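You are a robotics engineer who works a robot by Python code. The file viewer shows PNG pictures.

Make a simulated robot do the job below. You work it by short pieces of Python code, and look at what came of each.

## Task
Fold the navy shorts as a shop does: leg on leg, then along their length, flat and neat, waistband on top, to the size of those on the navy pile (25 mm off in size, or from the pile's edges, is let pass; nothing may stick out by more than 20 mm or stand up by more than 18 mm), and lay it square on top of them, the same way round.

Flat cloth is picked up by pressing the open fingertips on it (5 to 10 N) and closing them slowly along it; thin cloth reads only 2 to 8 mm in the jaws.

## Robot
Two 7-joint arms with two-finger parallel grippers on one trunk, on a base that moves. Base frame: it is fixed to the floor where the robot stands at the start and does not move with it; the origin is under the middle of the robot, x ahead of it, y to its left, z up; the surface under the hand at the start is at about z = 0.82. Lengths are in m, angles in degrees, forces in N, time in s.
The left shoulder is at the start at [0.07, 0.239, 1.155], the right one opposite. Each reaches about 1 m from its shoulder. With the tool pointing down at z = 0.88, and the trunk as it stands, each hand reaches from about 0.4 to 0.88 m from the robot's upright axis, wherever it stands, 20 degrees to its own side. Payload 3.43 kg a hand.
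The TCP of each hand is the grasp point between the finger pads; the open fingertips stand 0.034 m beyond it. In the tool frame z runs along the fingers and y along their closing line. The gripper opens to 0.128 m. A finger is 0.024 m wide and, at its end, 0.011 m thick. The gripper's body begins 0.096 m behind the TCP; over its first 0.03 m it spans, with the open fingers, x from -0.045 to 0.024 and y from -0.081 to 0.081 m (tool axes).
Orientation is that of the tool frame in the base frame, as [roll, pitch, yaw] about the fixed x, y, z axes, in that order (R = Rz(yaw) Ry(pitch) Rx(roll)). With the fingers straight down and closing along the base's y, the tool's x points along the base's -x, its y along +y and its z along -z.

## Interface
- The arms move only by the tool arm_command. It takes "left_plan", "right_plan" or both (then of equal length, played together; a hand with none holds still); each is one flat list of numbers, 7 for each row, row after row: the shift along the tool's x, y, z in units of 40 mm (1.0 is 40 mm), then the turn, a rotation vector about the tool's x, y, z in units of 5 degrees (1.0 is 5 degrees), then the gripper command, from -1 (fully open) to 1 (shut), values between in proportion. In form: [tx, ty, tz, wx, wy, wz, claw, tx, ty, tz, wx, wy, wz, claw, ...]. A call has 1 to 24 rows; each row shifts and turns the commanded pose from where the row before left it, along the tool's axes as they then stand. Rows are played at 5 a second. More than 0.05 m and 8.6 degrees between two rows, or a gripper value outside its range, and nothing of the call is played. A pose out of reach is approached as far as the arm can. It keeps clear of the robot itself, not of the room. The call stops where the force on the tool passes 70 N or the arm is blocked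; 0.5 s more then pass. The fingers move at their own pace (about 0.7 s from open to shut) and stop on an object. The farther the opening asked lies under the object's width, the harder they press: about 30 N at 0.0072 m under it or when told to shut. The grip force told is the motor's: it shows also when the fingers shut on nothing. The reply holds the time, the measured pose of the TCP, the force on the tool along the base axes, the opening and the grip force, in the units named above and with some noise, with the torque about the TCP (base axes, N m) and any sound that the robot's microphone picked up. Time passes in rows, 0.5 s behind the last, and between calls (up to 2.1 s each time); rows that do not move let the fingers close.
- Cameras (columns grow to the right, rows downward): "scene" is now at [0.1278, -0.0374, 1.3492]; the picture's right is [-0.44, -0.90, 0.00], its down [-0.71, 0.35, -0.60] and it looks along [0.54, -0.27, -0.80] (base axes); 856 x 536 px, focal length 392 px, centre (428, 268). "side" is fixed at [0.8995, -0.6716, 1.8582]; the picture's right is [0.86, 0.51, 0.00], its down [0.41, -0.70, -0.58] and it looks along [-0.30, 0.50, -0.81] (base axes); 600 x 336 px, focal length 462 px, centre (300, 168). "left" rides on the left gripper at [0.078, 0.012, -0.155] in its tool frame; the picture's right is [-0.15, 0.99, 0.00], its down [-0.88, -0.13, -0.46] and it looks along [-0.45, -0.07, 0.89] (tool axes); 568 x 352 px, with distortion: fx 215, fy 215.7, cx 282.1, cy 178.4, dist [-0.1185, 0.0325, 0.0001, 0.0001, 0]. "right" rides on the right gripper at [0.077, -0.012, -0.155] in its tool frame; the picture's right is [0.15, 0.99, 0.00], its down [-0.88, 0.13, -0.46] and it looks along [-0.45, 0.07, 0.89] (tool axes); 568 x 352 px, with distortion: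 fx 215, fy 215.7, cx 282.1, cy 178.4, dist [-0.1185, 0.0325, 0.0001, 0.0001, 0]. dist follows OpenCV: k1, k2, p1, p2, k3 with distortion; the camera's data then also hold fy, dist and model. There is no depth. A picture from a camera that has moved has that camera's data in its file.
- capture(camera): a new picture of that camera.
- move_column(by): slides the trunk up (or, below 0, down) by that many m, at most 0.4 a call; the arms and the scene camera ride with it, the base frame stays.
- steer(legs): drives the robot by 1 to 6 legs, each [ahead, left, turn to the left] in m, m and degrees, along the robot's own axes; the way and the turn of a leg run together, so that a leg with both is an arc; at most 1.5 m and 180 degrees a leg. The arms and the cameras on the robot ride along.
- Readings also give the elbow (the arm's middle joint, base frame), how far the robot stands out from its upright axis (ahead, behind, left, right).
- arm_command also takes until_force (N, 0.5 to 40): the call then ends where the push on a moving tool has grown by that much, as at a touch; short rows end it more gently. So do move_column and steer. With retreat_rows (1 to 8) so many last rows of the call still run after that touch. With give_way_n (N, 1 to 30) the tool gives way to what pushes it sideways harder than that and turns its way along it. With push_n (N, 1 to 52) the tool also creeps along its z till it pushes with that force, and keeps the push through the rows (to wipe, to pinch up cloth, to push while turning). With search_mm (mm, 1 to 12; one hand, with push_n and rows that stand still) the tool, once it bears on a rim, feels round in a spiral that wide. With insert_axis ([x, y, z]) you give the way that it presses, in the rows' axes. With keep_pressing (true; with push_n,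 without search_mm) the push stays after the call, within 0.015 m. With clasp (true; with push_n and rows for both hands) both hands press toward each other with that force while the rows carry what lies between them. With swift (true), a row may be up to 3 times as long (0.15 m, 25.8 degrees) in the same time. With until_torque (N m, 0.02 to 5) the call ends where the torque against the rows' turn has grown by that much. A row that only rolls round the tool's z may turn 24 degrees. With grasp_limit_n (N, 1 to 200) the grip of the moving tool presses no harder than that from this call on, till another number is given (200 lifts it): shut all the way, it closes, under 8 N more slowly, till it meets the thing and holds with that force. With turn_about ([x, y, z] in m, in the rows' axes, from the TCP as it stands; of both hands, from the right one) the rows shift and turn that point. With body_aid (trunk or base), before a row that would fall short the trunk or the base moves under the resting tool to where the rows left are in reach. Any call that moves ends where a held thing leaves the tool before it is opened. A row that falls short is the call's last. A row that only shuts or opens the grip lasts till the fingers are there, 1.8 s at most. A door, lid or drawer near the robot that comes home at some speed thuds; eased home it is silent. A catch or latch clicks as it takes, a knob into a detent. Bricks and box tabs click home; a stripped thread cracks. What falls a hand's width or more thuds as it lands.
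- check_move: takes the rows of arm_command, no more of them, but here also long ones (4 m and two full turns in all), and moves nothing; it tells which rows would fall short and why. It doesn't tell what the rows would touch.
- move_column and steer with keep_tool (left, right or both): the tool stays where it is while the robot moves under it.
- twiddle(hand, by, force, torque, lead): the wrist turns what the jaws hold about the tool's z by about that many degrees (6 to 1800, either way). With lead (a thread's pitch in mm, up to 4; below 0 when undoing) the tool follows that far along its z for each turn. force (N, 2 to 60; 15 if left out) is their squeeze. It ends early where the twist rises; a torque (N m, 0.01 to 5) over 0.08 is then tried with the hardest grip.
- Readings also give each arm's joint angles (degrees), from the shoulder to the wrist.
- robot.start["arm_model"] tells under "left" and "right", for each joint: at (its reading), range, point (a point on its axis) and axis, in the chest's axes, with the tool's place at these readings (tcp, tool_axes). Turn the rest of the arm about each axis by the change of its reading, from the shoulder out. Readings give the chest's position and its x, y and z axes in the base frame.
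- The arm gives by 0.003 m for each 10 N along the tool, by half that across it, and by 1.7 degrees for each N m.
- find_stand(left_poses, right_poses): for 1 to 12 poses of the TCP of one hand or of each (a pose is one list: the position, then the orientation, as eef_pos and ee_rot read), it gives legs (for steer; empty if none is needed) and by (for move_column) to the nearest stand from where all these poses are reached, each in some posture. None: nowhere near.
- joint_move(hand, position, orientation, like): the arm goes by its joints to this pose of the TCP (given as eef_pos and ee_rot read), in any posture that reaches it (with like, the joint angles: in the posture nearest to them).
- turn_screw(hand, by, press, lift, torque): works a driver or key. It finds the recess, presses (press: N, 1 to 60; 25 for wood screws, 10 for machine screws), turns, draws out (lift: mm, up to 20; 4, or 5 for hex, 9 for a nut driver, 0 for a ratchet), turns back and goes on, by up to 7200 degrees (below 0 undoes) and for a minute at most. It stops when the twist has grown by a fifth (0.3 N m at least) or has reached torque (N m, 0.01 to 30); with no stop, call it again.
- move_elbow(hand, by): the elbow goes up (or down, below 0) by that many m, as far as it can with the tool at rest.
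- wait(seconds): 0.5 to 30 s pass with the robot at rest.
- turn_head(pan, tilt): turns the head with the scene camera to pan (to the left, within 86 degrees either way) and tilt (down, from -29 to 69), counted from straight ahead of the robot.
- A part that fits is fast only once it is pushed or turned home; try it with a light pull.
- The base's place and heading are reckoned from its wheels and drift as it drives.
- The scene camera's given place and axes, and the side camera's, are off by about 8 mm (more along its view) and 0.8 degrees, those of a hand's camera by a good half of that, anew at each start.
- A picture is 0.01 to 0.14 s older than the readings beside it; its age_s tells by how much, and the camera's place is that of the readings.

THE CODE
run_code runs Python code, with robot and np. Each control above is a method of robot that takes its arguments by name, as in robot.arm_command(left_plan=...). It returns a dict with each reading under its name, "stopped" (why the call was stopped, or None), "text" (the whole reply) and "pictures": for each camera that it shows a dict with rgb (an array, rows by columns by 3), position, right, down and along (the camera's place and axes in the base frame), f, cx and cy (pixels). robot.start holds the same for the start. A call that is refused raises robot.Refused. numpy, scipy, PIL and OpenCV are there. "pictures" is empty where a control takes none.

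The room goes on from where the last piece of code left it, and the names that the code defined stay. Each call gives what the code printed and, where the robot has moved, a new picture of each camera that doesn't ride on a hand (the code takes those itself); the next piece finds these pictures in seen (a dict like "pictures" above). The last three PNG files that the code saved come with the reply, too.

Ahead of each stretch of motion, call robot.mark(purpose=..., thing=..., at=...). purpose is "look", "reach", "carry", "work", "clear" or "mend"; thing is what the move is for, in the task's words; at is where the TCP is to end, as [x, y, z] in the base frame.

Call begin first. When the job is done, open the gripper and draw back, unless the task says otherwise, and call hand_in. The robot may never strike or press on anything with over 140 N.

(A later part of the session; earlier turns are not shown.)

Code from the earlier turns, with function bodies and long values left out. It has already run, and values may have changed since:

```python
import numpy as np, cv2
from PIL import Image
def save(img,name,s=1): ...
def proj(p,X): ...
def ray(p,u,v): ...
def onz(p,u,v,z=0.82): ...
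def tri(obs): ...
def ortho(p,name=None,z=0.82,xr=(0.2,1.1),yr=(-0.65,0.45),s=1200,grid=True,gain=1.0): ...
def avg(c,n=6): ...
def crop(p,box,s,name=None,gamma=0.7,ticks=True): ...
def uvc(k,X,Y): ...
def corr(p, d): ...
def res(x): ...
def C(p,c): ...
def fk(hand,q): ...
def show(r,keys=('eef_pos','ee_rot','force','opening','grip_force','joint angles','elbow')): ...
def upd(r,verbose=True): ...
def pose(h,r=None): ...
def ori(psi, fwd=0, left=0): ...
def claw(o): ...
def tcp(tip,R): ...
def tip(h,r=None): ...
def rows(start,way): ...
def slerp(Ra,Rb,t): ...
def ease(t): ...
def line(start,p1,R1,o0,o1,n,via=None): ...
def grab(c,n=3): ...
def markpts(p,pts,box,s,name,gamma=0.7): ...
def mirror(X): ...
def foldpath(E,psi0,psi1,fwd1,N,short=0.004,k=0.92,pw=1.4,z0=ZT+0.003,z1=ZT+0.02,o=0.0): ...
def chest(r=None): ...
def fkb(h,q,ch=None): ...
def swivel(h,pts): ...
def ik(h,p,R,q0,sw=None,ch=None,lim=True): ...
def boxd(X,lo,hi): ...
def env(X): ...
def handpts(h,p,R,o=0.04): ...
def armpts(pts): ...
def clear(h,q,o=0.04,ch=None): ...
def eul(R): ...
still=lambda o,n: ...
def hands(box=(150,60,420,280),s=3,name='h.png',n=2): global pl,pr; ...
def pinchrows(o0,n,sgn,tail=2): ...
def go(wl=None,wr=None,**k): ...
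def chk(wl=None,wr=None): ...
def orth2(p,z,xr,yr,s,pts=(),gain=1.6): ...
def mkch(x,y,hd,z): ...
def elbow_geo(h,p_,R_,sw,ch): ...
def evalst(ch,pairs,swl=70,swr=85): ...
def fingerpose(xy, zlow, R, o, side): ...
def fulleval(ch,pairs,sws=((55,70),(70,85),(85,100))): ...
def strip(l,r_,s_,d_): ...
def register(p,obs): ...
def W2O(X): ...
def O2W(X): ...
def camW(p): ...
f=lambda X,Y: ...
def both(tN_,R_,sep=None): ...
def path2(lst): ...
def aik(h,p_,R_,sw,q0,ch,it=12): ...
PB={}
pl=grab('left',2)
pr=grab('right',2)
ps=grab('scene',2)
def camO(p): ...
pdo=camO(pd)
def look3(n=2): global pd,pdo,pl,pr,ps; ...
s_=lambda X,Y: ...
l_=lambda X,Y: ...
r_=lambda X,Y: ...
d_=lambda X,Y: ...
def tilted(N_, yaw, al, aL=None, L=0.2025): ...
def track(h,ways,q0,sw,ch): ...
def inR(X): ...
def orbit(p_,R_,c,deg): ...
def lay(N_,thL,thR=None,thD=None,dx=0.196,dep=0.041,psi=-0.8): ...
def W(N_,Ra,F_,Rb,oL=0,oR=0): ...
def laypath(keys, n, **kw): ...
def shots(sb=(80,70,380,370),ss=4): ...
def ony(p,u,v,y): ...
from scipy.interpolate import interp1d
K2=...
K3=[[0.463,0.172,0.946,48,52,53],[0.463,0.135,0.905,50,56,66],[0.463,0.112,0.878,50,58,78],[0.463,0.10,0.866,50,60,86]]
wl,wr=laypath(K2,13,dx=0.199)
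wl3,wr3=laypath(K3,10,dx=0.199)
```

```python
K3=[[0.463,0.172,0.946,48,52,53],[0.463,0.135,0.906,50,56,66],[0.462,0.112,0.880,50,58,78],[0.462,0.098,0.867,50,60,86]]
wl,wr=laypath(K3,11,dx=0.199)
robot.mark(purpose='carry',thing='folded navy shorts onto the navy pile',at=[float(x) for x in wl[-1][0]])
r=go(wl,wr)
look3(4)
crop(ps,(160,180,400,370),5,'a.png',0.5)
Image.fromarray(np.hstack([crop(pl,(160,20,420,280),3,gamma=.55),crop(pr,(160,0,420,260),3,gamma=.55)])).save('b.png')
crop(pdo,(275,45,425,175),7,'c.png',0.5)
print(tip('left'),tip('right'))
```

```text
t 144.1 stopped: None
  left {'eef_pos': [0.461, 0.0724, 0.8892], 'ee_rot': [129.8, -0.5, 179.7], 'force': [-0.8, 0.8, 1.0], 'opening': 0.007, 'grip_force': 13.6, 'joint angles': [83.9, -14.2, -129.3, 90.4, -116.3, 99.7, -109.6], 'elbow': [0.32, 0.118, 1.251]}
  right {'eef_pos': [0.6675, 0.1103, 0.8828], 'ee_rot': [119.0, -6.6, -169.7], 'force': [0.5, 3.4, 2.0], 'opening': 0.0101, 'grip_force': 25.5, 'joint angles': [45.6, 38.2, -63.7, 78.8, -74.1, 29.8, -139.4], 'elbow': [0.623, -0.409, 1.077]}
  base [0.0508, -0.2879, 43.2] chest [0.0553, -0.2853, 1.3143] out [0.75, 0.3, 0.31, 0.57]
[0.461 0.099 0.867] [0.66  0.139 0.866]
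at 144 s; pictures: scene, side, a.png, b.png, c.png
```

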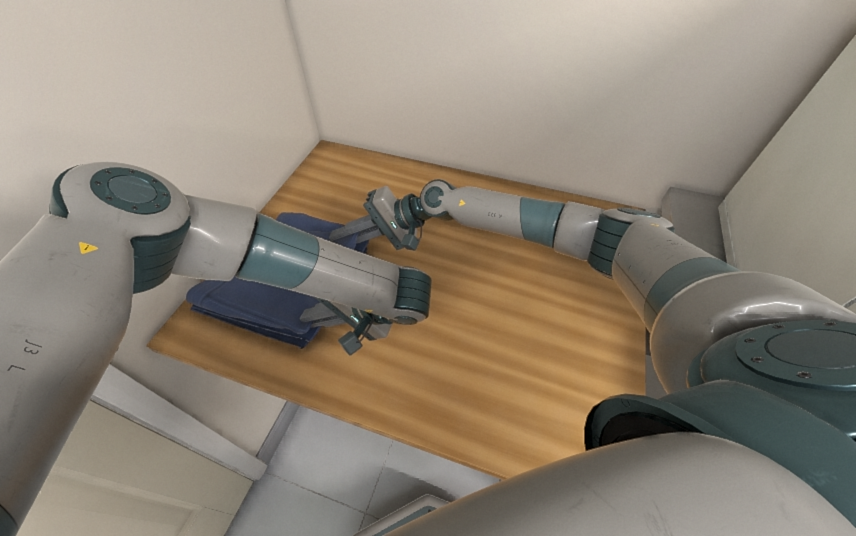

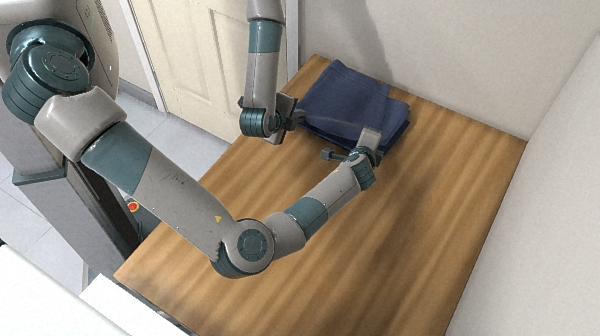

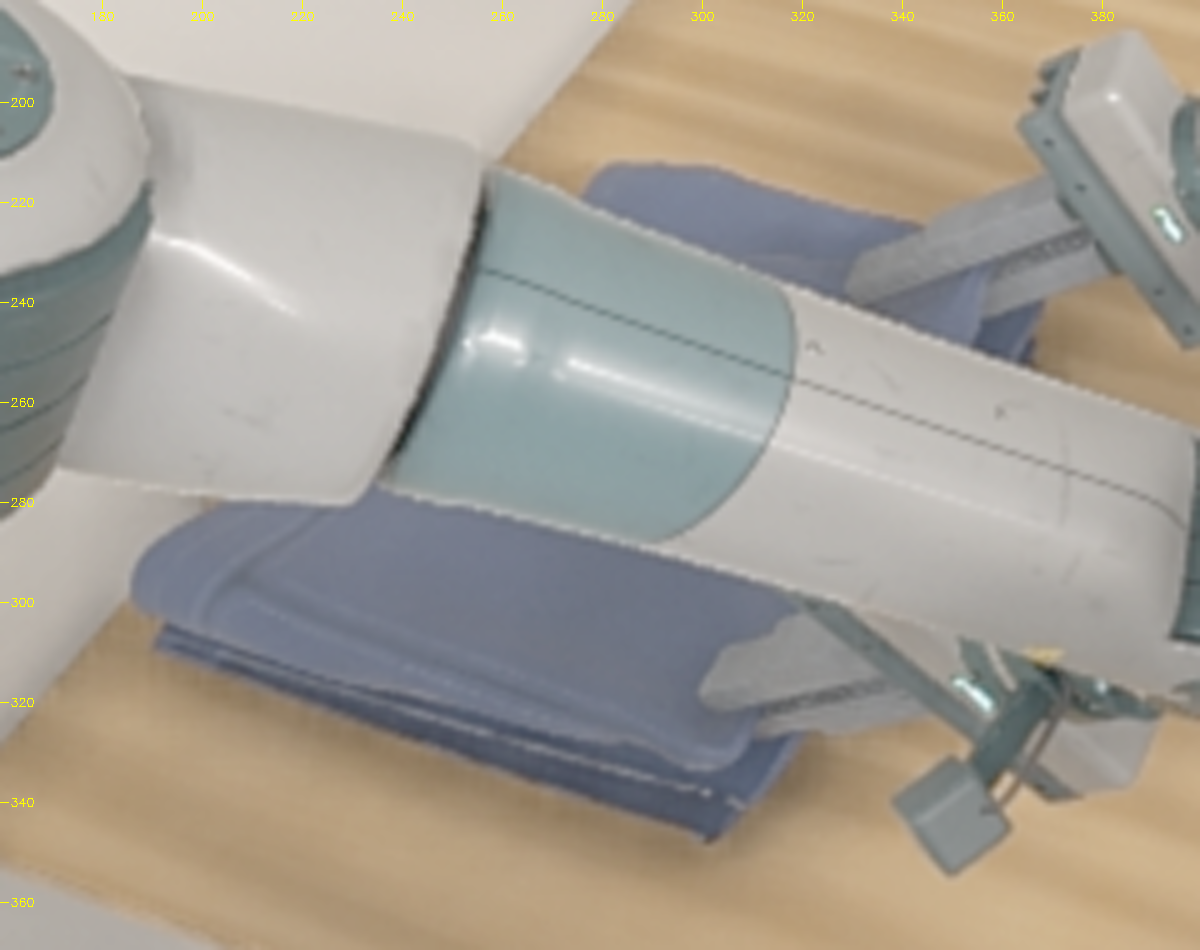

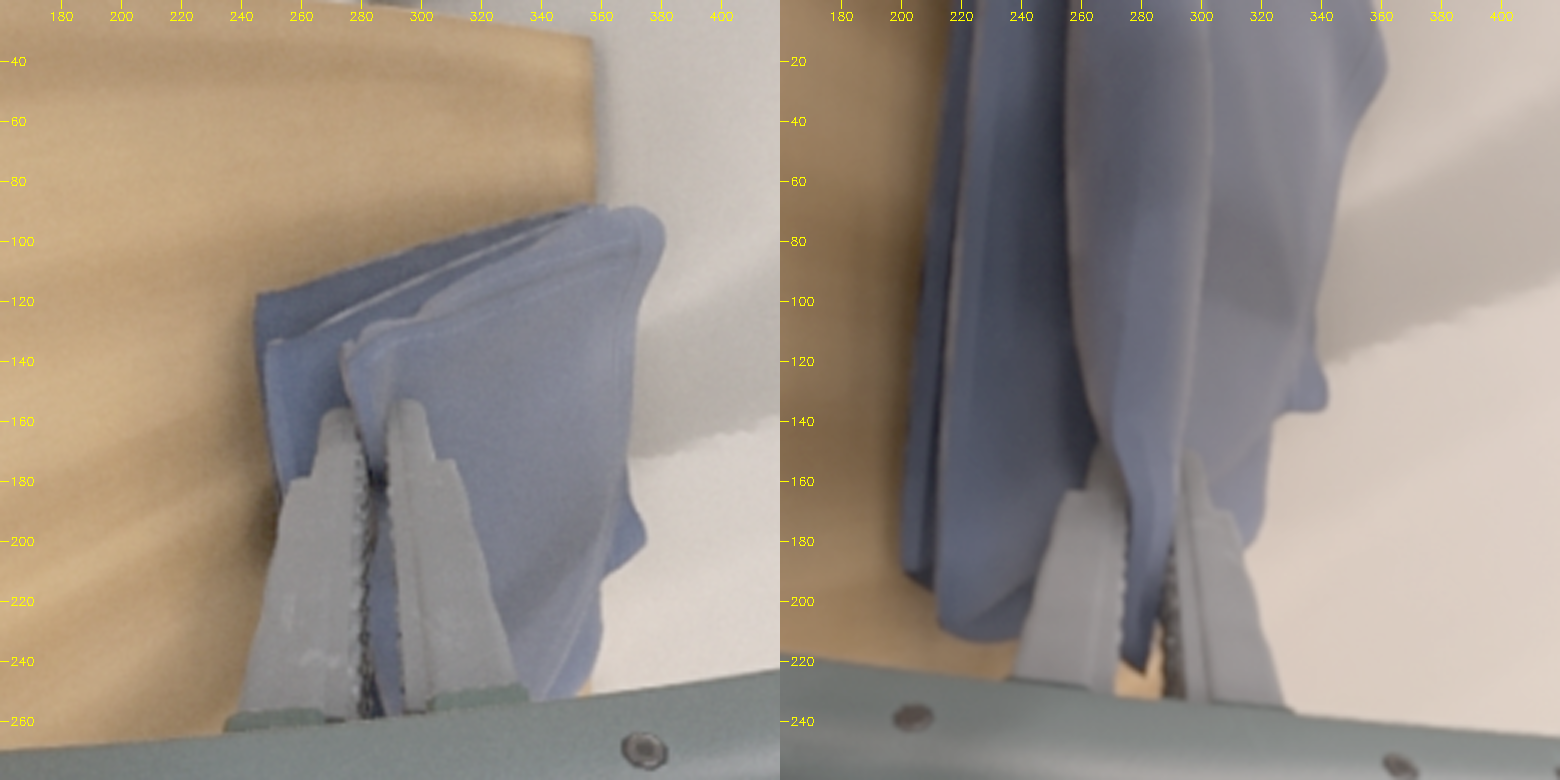

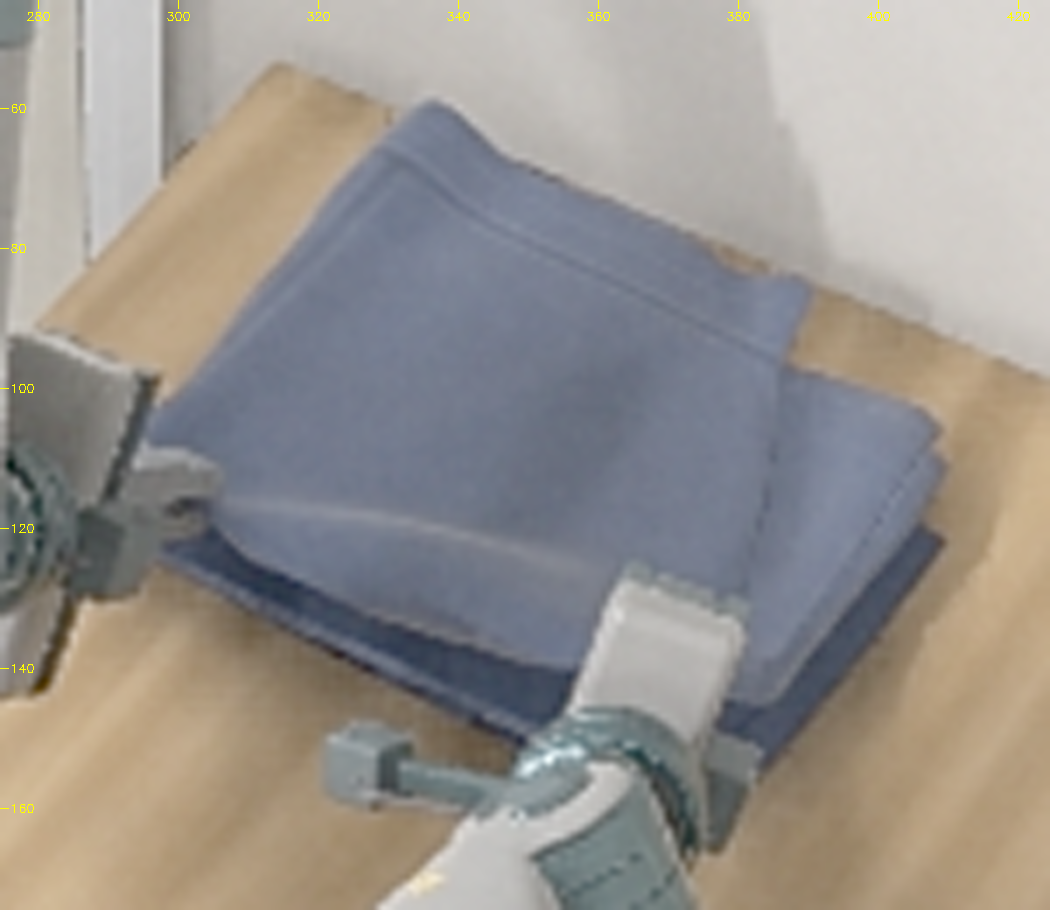

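```python
print('band near top',tri([(ps,186,295),(pl,381,98),(pdo,336.5,59)]))
print('band far',tri([(pl,375,198),(pr,342,130),(pdo,390.5,86)]))
print('hem far upper',tri([(ps,281,213),(pdo,408,105)]))
print('hem far lower',onz(pdo,409.5,110,0.85))
print('fold near',tri([(ps,305,333),(pl,275,134)]))
print('fold far side',onz(pdo,384,145,0.87))
print('pile corners now: fold near low',tri([(ps,302,347.5),(pl,245,118)]),' fold near top',tri([(ps,309,340.5),(pl,249,133)]))
print('waist near',tri([(ps,191,309),(pl,358,88)]))
print('pile hem',onz(pdo,409.5,122,0.834))
im=np.hstack([orth2(pdo,0.86,(0.38,0.78),(0.03,0.41),2000,list(PB.values())),orth2(ps,0.86,(0.38,0.78),(0.03,0.41),2000,list(PB.values()))])
Image.fromarray(im).save('a.png')
```

```text
band near top (array([0.438, 0.35 , 0.874]), [array([ 1.4, -2.5]), array([-1.1, -3.2]), array([ 0., -0.])])
band far (array([0.629, 0.328, 0.876]), [array([-0.9,  0.3]), array([-0.8,  1.9]), array([-0.9, -1.2])])
hem far upper (array([0.705, 0.301, 0.855]), [array([0.3, 0.3]), array([ 0.2, -0.3])])
hem far lower [0.715 0.289 0.85 ]
fold near (array([0.425, 0.083, 0.877]), [array([-0.1,  0.4]), array([0.5, 0.9])])
fold far side [0.71  0.114 0.87 ]
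pile corners now: fold near low (array([0.417, 0.098, 0.826]), [array([0. , 0.2]), array([0.3, 0.3])])  fold near top (array([0.426, 0.083, 0.846]), [array([-0. ,  0.4]), array([0.5, 0.6])])
waist near (array([0.425, 0.353, 0.834]), [array([ 0.3, -0.7]), array([-0.3, -0.7])])
pile hem [0.731 0.26  0.834]
at 144 s; pictures: a.png
```

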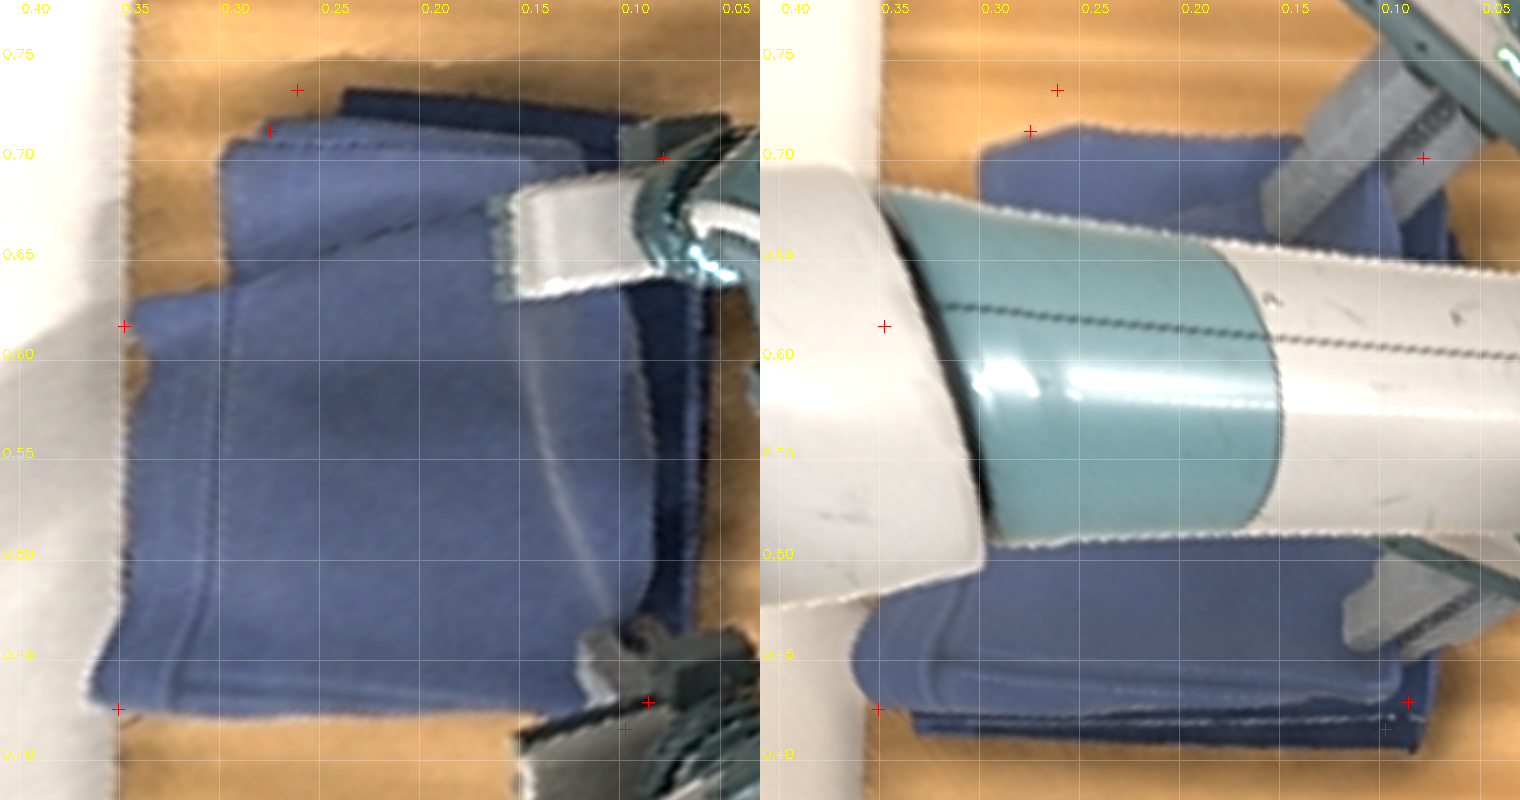

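```python
def release(h,o0,o1,back,rise):
    p,R=pose(h); y=R.apply([0,1,0]); w=[]
    sh=(o1-o0)/2+0.002
    w.append((p+y*sh*0.35,R,0))
    w.append((p+y*sh*0.75,R,o0+(o1-o0)*0.4))
    w.append((p+y*sh,R,o1))
    w.append((p+y*sh+np.array([0,-0.002,0.0005]),R,o1))
    n=8
    for i in range(1,n+1):
        t=0.5*ease(i/n)+0.5*i/n
        w.append((p+y*sh+np.array([0,-0.002-back*t,0.0005+rise*(0.35*t+0.65*t*t)]),R,o1))
    return w
wl=release('left',0.007,0.030,0.055,0.05); wr=release('right',0.010,0.036,0.10,0.045)
chk(wl,wr)
print(wl[-1][0],wr[-1][0])
```

```text
every row is in reach
[0.461 0.024 0.95 ] [0.668 0.016 0.941]
at 144 s; pictures: scene, side
```

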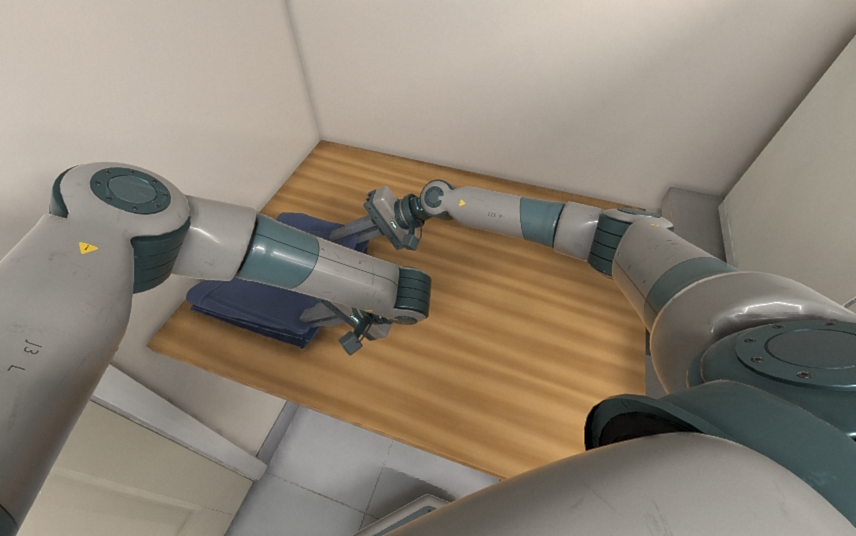

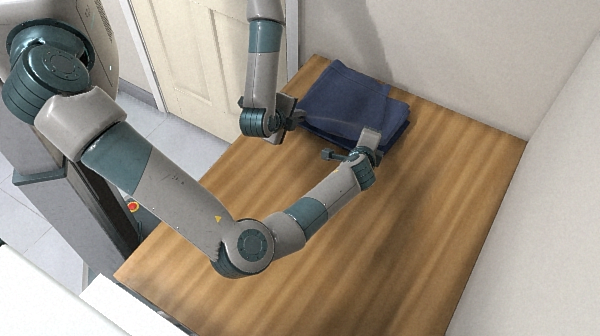

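```python
robot.mark(purpose='clear',thing='folded navy shorts on the navy pile',at=[float(x) for x in wl[-1][0]])
r=go(wl,wr)
look3(4)
crop(ps,(160,180,400,370),5,'a.png',0.5)
Image.fromarray(np.hstack([crop(pl,(160,20,420,280),3,gamma=.55),crop(pr,(160,0,420,260),3,gamma=.55)])).save('b.png')
crop(pdo,(275,45,425,175),7,'c.png',0.5)
print(tip('left'),tip('right'))
```

```text
t 147.6 stopped: None
  left {'eef_pos': [0.4611, 0.0239, 0.9494], 'ee_rot': [129.9, -0.7, 179.6], 'force': [-1.5, -1.0, -0.6], 'opening': 0.0302, 'grip_force': 0.0, 'joint angles': [88.7, -17.3, -123.4, 95.0, -110.0, 105.3, -107.3], 'elbow': [0.333, 0.097, 1.287]}
  right {'eef_pos': [0.6681, 0.0139, 0.94], 'ee_rot': [119.5, -6.8, -169.8], 'force': [1.5, -0.8, -1.1], 'opening': 0.0358, 'grip_force': 0.0, 'joint angles': [44.0, 53.2, -62.9, 96.2, -75.1, 29.2, -131.8], 'elbow': [0.638, -0.51, 1.123]}
  base [0.0508, -0.288, 43.2] chest [0.0558, -0.2866, 1.3142] out [0.69, 0.3, 0.31, 0.65]
[0.461 0.05  0.928] [0.661 0.043 0.923]
at 148 s; pictures: scene, side, a.png, b.png, c.png
```

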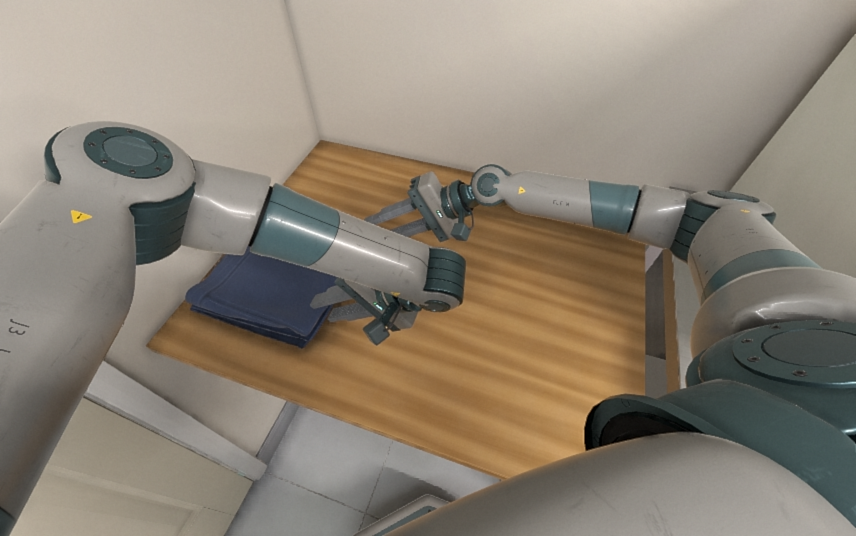

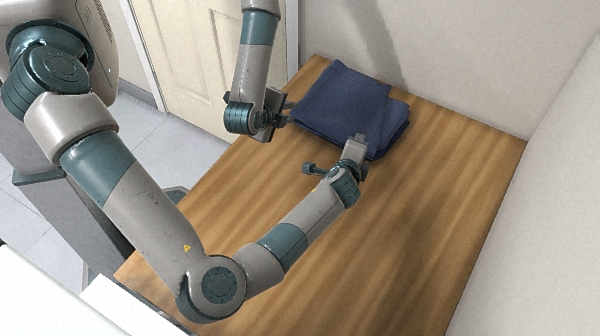

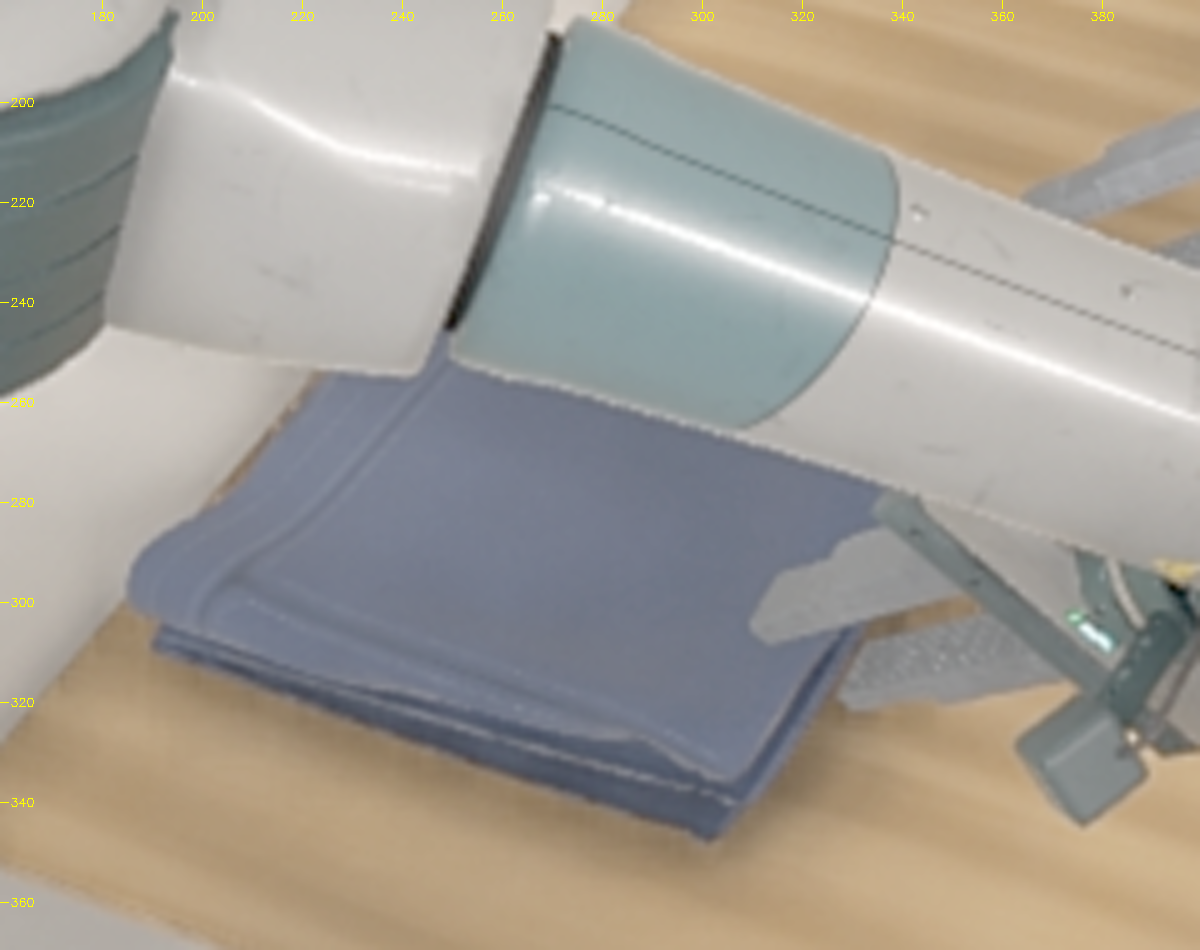

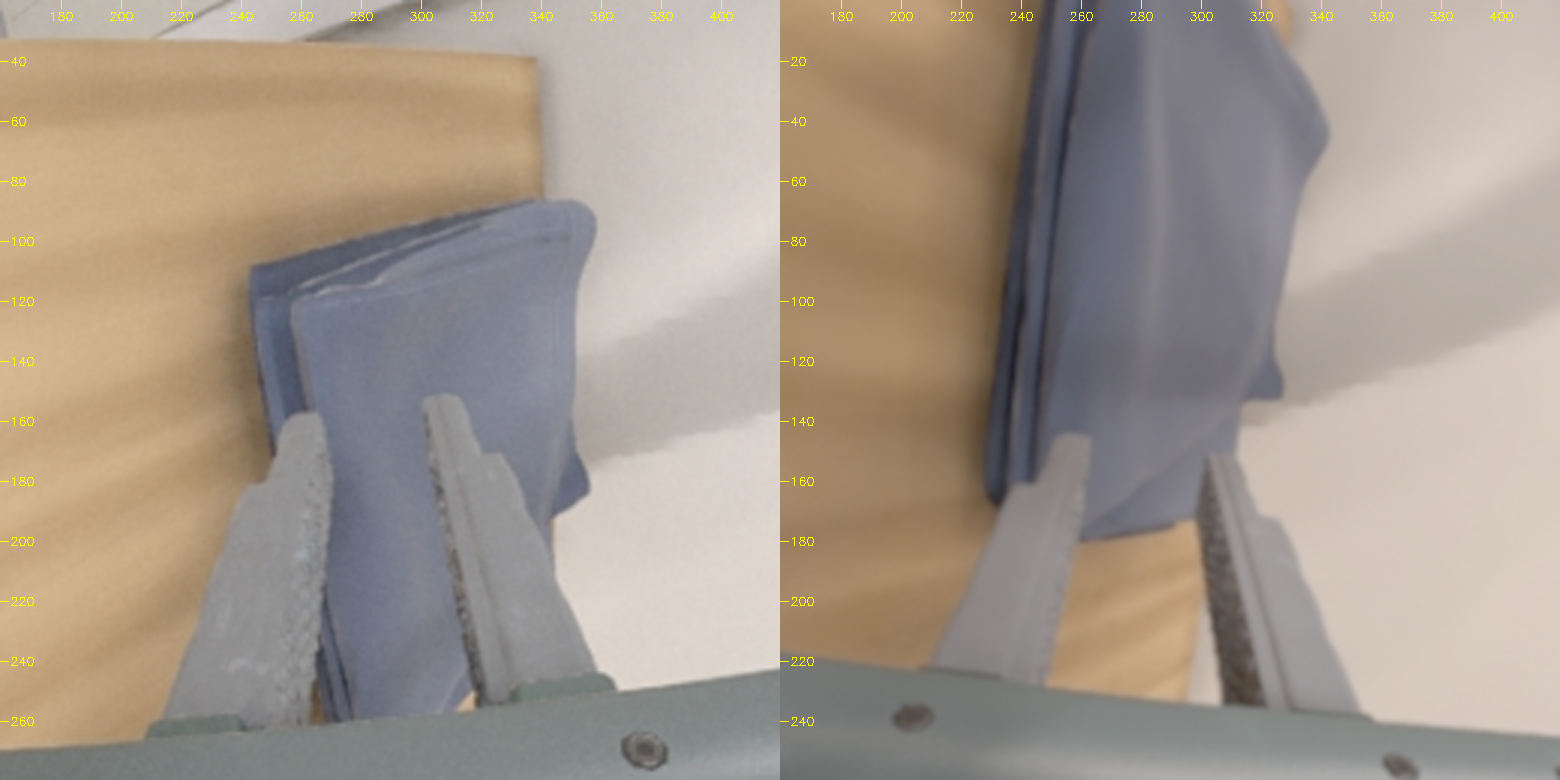

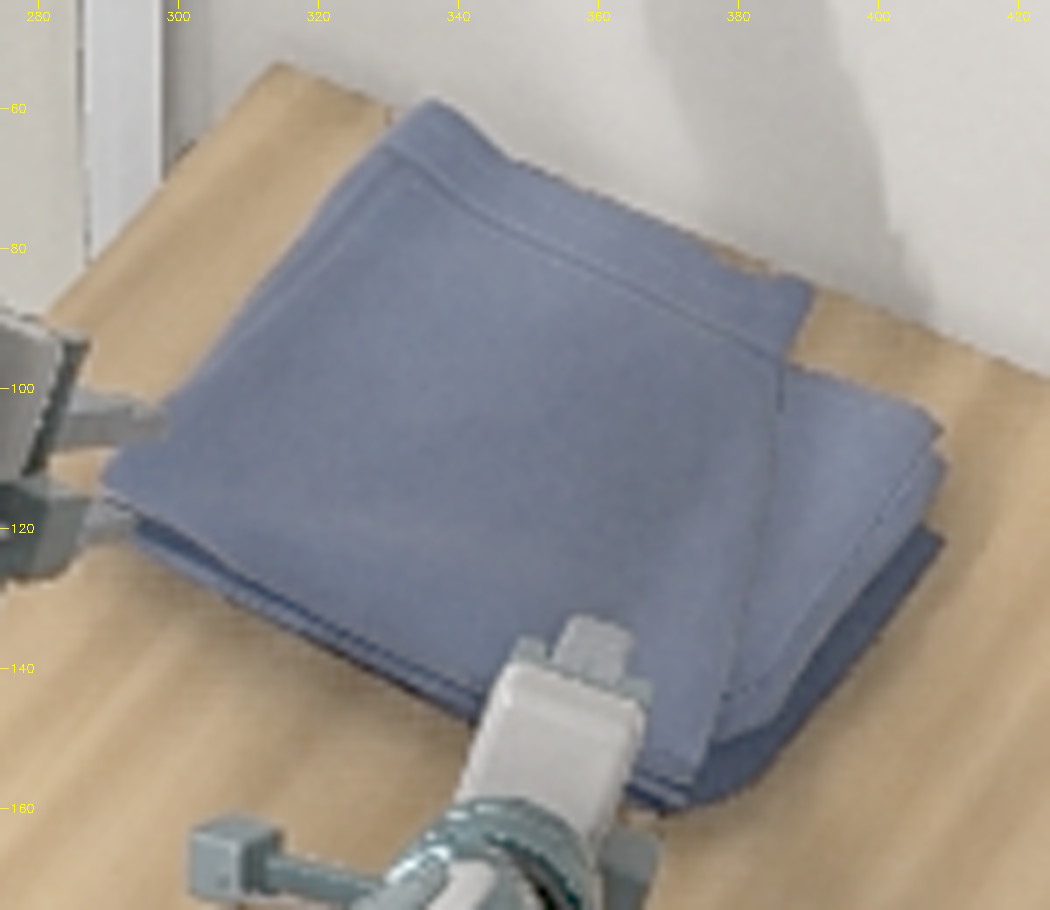

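```python
look3(8)
crop(pl,(230,70,370,210),8,'a.png',0.55)
crop(pr,(215,0,355,190),6,'b.png',0.55)
crop(ps,(175,245,335,355),8,'c.png',0.5)
print(pl['position'],pr['position'],ps['position'],pdo['position'])
```

```text
[ 0.382 -0.083  1.052] [ 0.626 -0.138  1.018] [ 0.168 -0.234  1.521] [ 0.906 -0.677  1.853]
at 148 s; pictures: a.png, b.png, c.png
```

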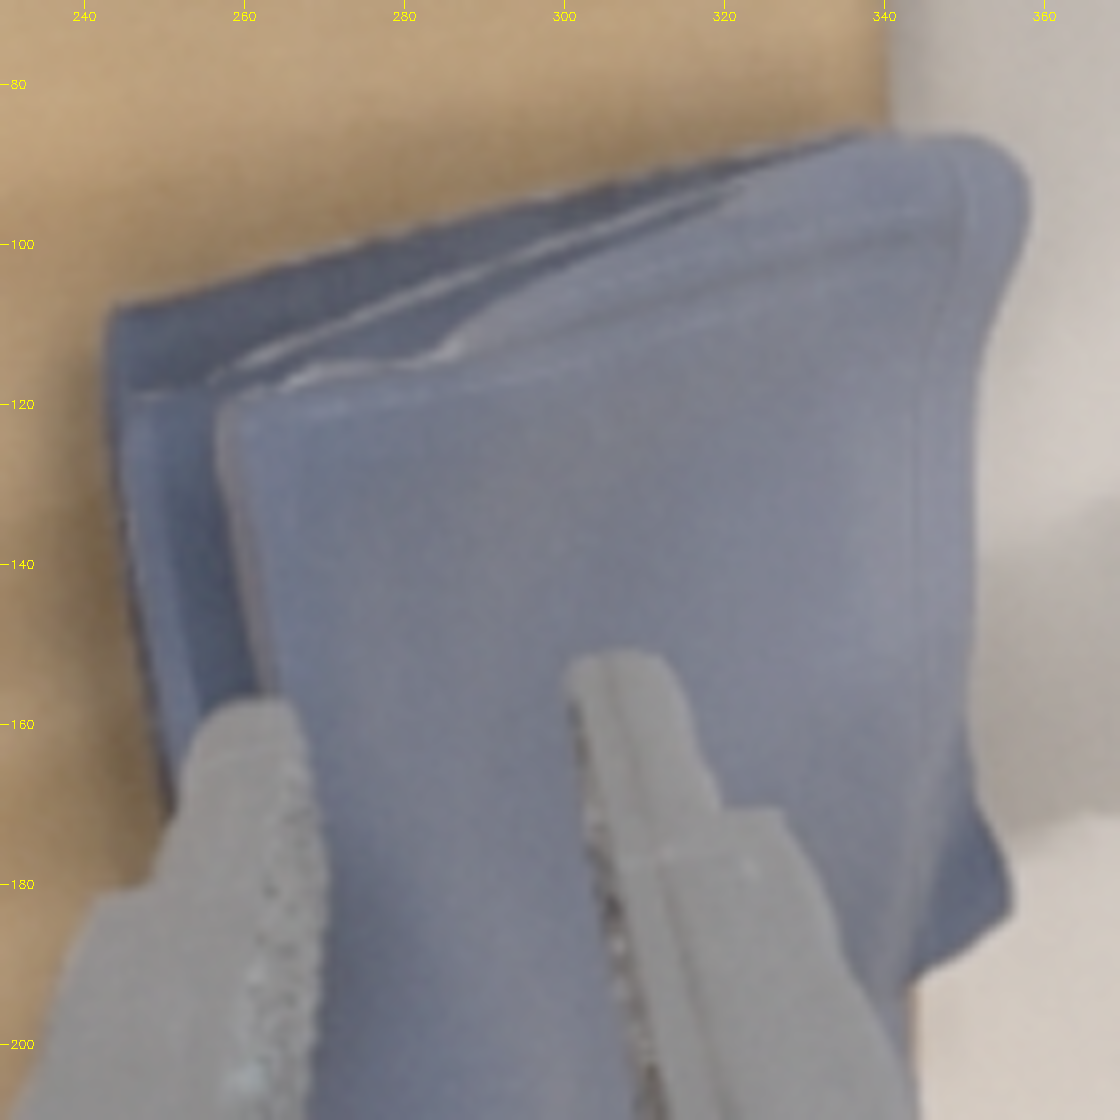

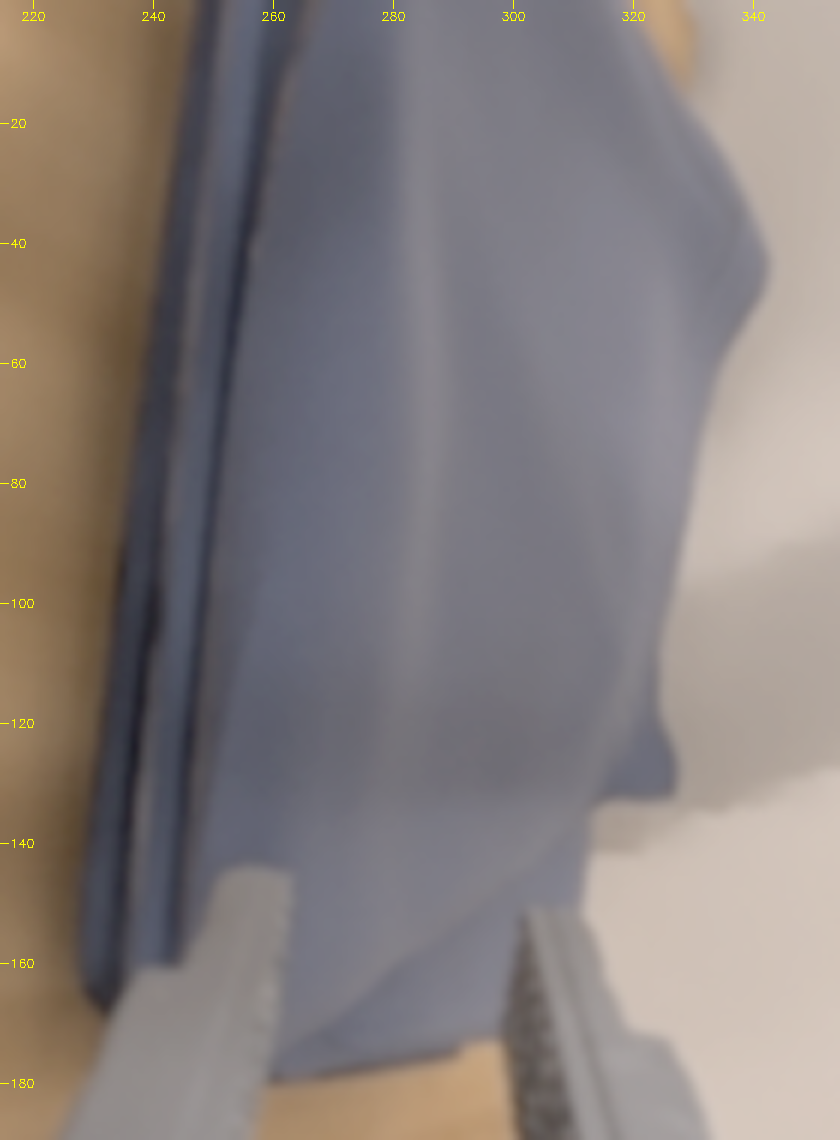

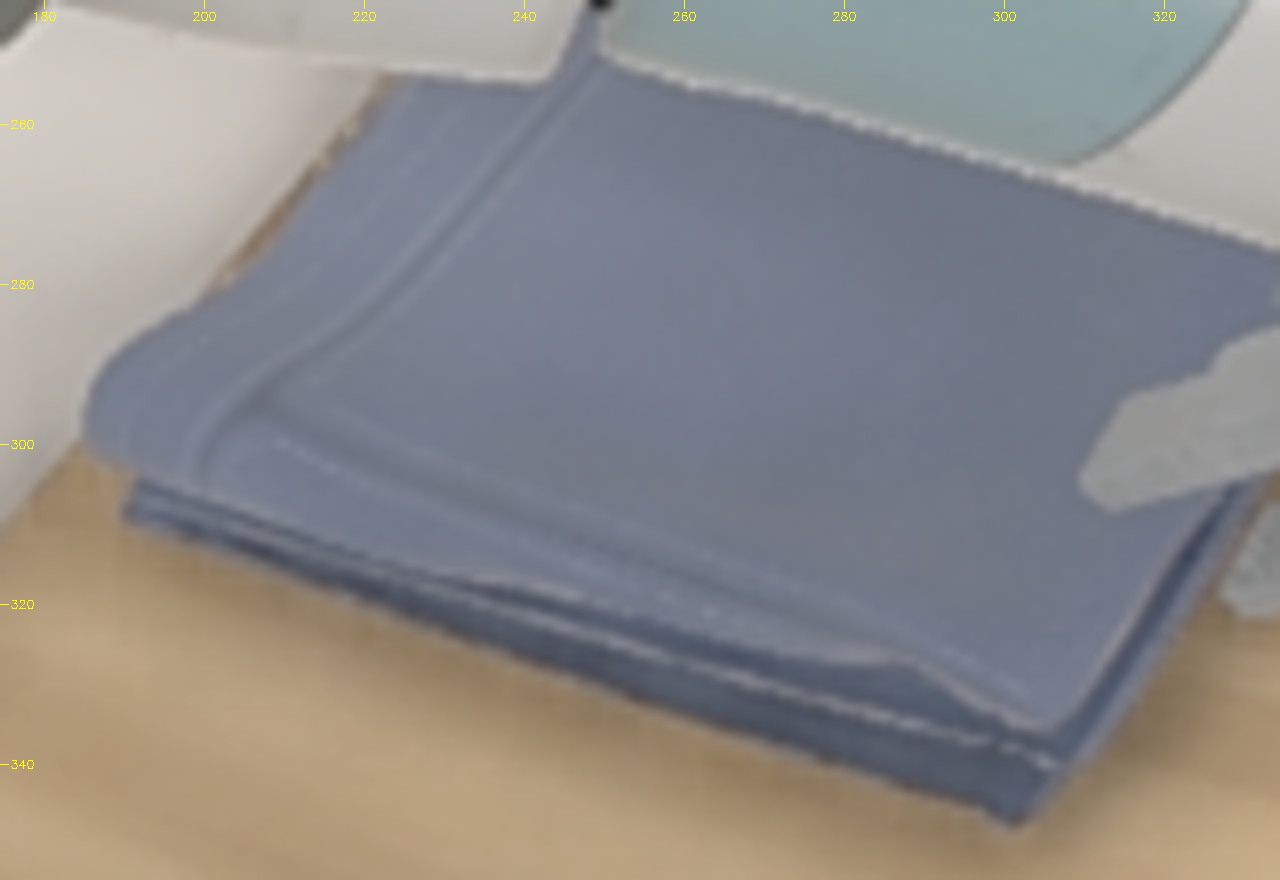

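```python
T=lambda n,o: print(n,*tri(o))
T('band apex',[(pl,358,95),(pr,342.5,44),(pdo,336.5,59)])
T('band apex s+l',[(pl,358,95),(ps,186,292)])
T('seam cross',[(ps,207,295),(pl,349,97.5),(pdo,333,68)])
T('band far',[(pl,356,183),(pr,327,131.5),(pdo,390.5,86)])
T('fold near',[(ps,305.5,336),(pl,257,119.5),(pdo,289.5,113)])
T('crotch',[(ps,287,327),(pl,286,113.5)])
T('pile fold near top',[(ps,307,340.5),(pl,245.5,119)])
T('pile fold near low',[(ps,301.5,347.5),(pl,243.5,108)])
T('pile waist near',[(ps,190,309),(pl,338,86)])
# band free edge: silhouette in left cam vs edge in side cam
sd=np.array([(336.5,59),(341,62),(346,66.5),(352,69.5),(360,72.5),(370,77.5),(378,82),(383,84.5),(387,83.5),(390.5,86)])
sdd=interp1d(np.linspace(0,1,len(sd)),sd,axis=0)(np.linspace(0,1,300))
for u,v in [(357.5,100),(354,108),(352,118),(351.5,130),(351.5,145),(350.5,160),(352,171),(356,181)]:
    best=min(((np.abs(np.concatenate(tri([(pl,u,v),(pdo,a,b)])[1])).sum(),a,b) for a,b in sdd))
    print((u,v),np.round(best,1),tri([(pl,u,v),(pdo,best[1],best[2])])[0], ony(pl,u,v,0.345))
print('right cam silhouettes at y=.34'); 
for u,v in [(342.5,44),(334,62),(329,85),(325,105),(324,117),(327,128)]: print((u,v),ony(pr,u,v,0.345),ony(pr,u,v,0.335))
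print('ridge');
for u,v in [(285,20),(287,60),(286,90),(283,120),(280,145)]: print((u,v),ony(pr,u,v,0.10),ony(pr,u,v,0.12),ony(pr,u,v,0.14))
print('fold bottom / pile top')
for u,v in [(262,15),(254,55),(249,95),(245,150)]: print((u,v),ony(pr,u,v,0.082),ony(pr,u,v,0.09))
```

```text
band apex [0.444 0.346 0.877] [array([-0.1, -0.3]), array([ 0.6, -1.6]), array([1.1, 0.5])]
band apex s+l [0.443 0.355 0.872] [array([-0.6, -1.3]), array([ 0.5, -1.4])]
seam cross [0.446 0.311 0.872] [array([-0.6,  0.2]), array([-0.8,  1.4]), array([-0.4, -0.5])]
band far [0.634 0.325 0.878] [array([-0.3,  0.6]), array([-0.3, -0.5]), array([ 0.2, -0.5])]
fold near [0.427 0.085 0.865] [array([-0.1, -0.1]), array([ 0.7, -0.3]), array([-0.1,  0.4])]
crotch [0.428 0.12  0.878] [array([ 0. , -0.3]), array([-0.3, -0.4])]
pile fold near top [0.428 0.089 0.839] [array([0.1, 0.5]), array([0.6, 0.5])]
pile fold near low [0.416 0.097 0.83 ] [array([0. , 0.2]), array([0.3, 0.2])]
pile waist near [0.426 0.358 0.829] [array([ 0. , -0.2]), array([-0.1, -0.1])]
(357.5, 100) [  0.  339.8  61.2] [0.454 0.342 0.877] [0.454 0.345 0.876]
(354, 108) [  0.  344.1  64.8] [0.469 0.343 0.869] [0.47  0.345 0.869]
(352, 118) [  0.  349.7  68.4] [0.49  0.342 0.865] [0.49  0.345 0.863]
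(351.5, 130) [  0.  357.6  71.6] [0.516 0.345 0.862] [0.516 0.345 0.862]
(351.5, 145) [  0.1 367.   76. ] [0.549 0.343 0.861] [0.55  0.345 0.861]
(350.5, 160) [  0.  376.2  81. ] [0.583 0.338 0.861] [0.587 0.345 0.857]
(352, 171) [  0.  381.6  83.8] [0.605 0.328 0.868] [0.614 0.345 0.86 ]
(356, 181) [  0.  388.3  84.4] [0.626 0.324 0.879] [0.639 0.345 0.87 ]
right cam silhouettes at y=.34
(342.5, 44) [0.448 0.345 0.877] [0.452 0.335 0.88 ]
(334, 62) [0.485 0.345 0.864] [0.488 0.335 0.867]
(329, 85) [0.534 0.345 0.86 ] [0.536 0.335 0.864]
(325, 105) [0.578 0.345 0.858] [0.579 0.335 0.861]
(324, 117) [0.604 0.345 0.86 ] [0.605 0.335 0.863]
(327, 128) [0.628 0.345 0.871] [0.628 0.335 0.874]
ridge
(285, 20) [0.508 0.1   0.875] [0.498 0.12  0.863] [0.488 0.14  0.851]
(287, 60) [0.554 0.1   0.885] [0.548 0.12  0.873] [0.542 0.14  0.862]
(286, 90) [0.589 0.1   0.888] [0.585 0.12  0.877] [0.582 0.14  0.866]
(283, 120) [0.624 0.1   0.889] [0.624 0.12  0.878] [0.624 0.14  0.867]
(280, 145) [0.655 0.1   0.889] [0.657 0.12  0.878] [0.66  0.14  0.867]
fold bottom / pile top
(262, 15) [0.508 0.082 0.855] [0.504 0.09  0.849]
(254, 55) [0.553 0.082 0.849] [0.55  0.09  0.843]
(249, 95) [0.599 0.082 0.848] [0.598 0.09  0.841]
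(245, 150) [0.667 0.082 0.849] [0.669 0.09  0.843]
at 148 s; pictures: none, as the robot has not moved
```

```python
def enh(p,box,s,name,sig=6,k=5):
    x0,y0,x1,y1=box
    g=p['rgb'].astype(float).mean(2); g=np.log(g+5)
    hp=cv2.GaussianBlur(g,(0,0),0.6)-cv2.GaussianBlur(g,(0,0),sig)
    im=np.clip(128+hp*255*k,0,255).astype(np.uint8)
    q=dict(p); q['rgb']=np.dstack([im]*3)
    return crop(q,box,s,name,gamma=1)
enh(pdo,(350,80,415,165),12,'a.png',sig=2.5,k=4)
enh(pr,(235,100,335,190),11,'b.png',sig=3,k=6)
enh(pl,(250,80,365,260),6,'c.png',sig=3,k=8)
```

```text
at 148 s; pictures: a.png, b.png, c.png
```

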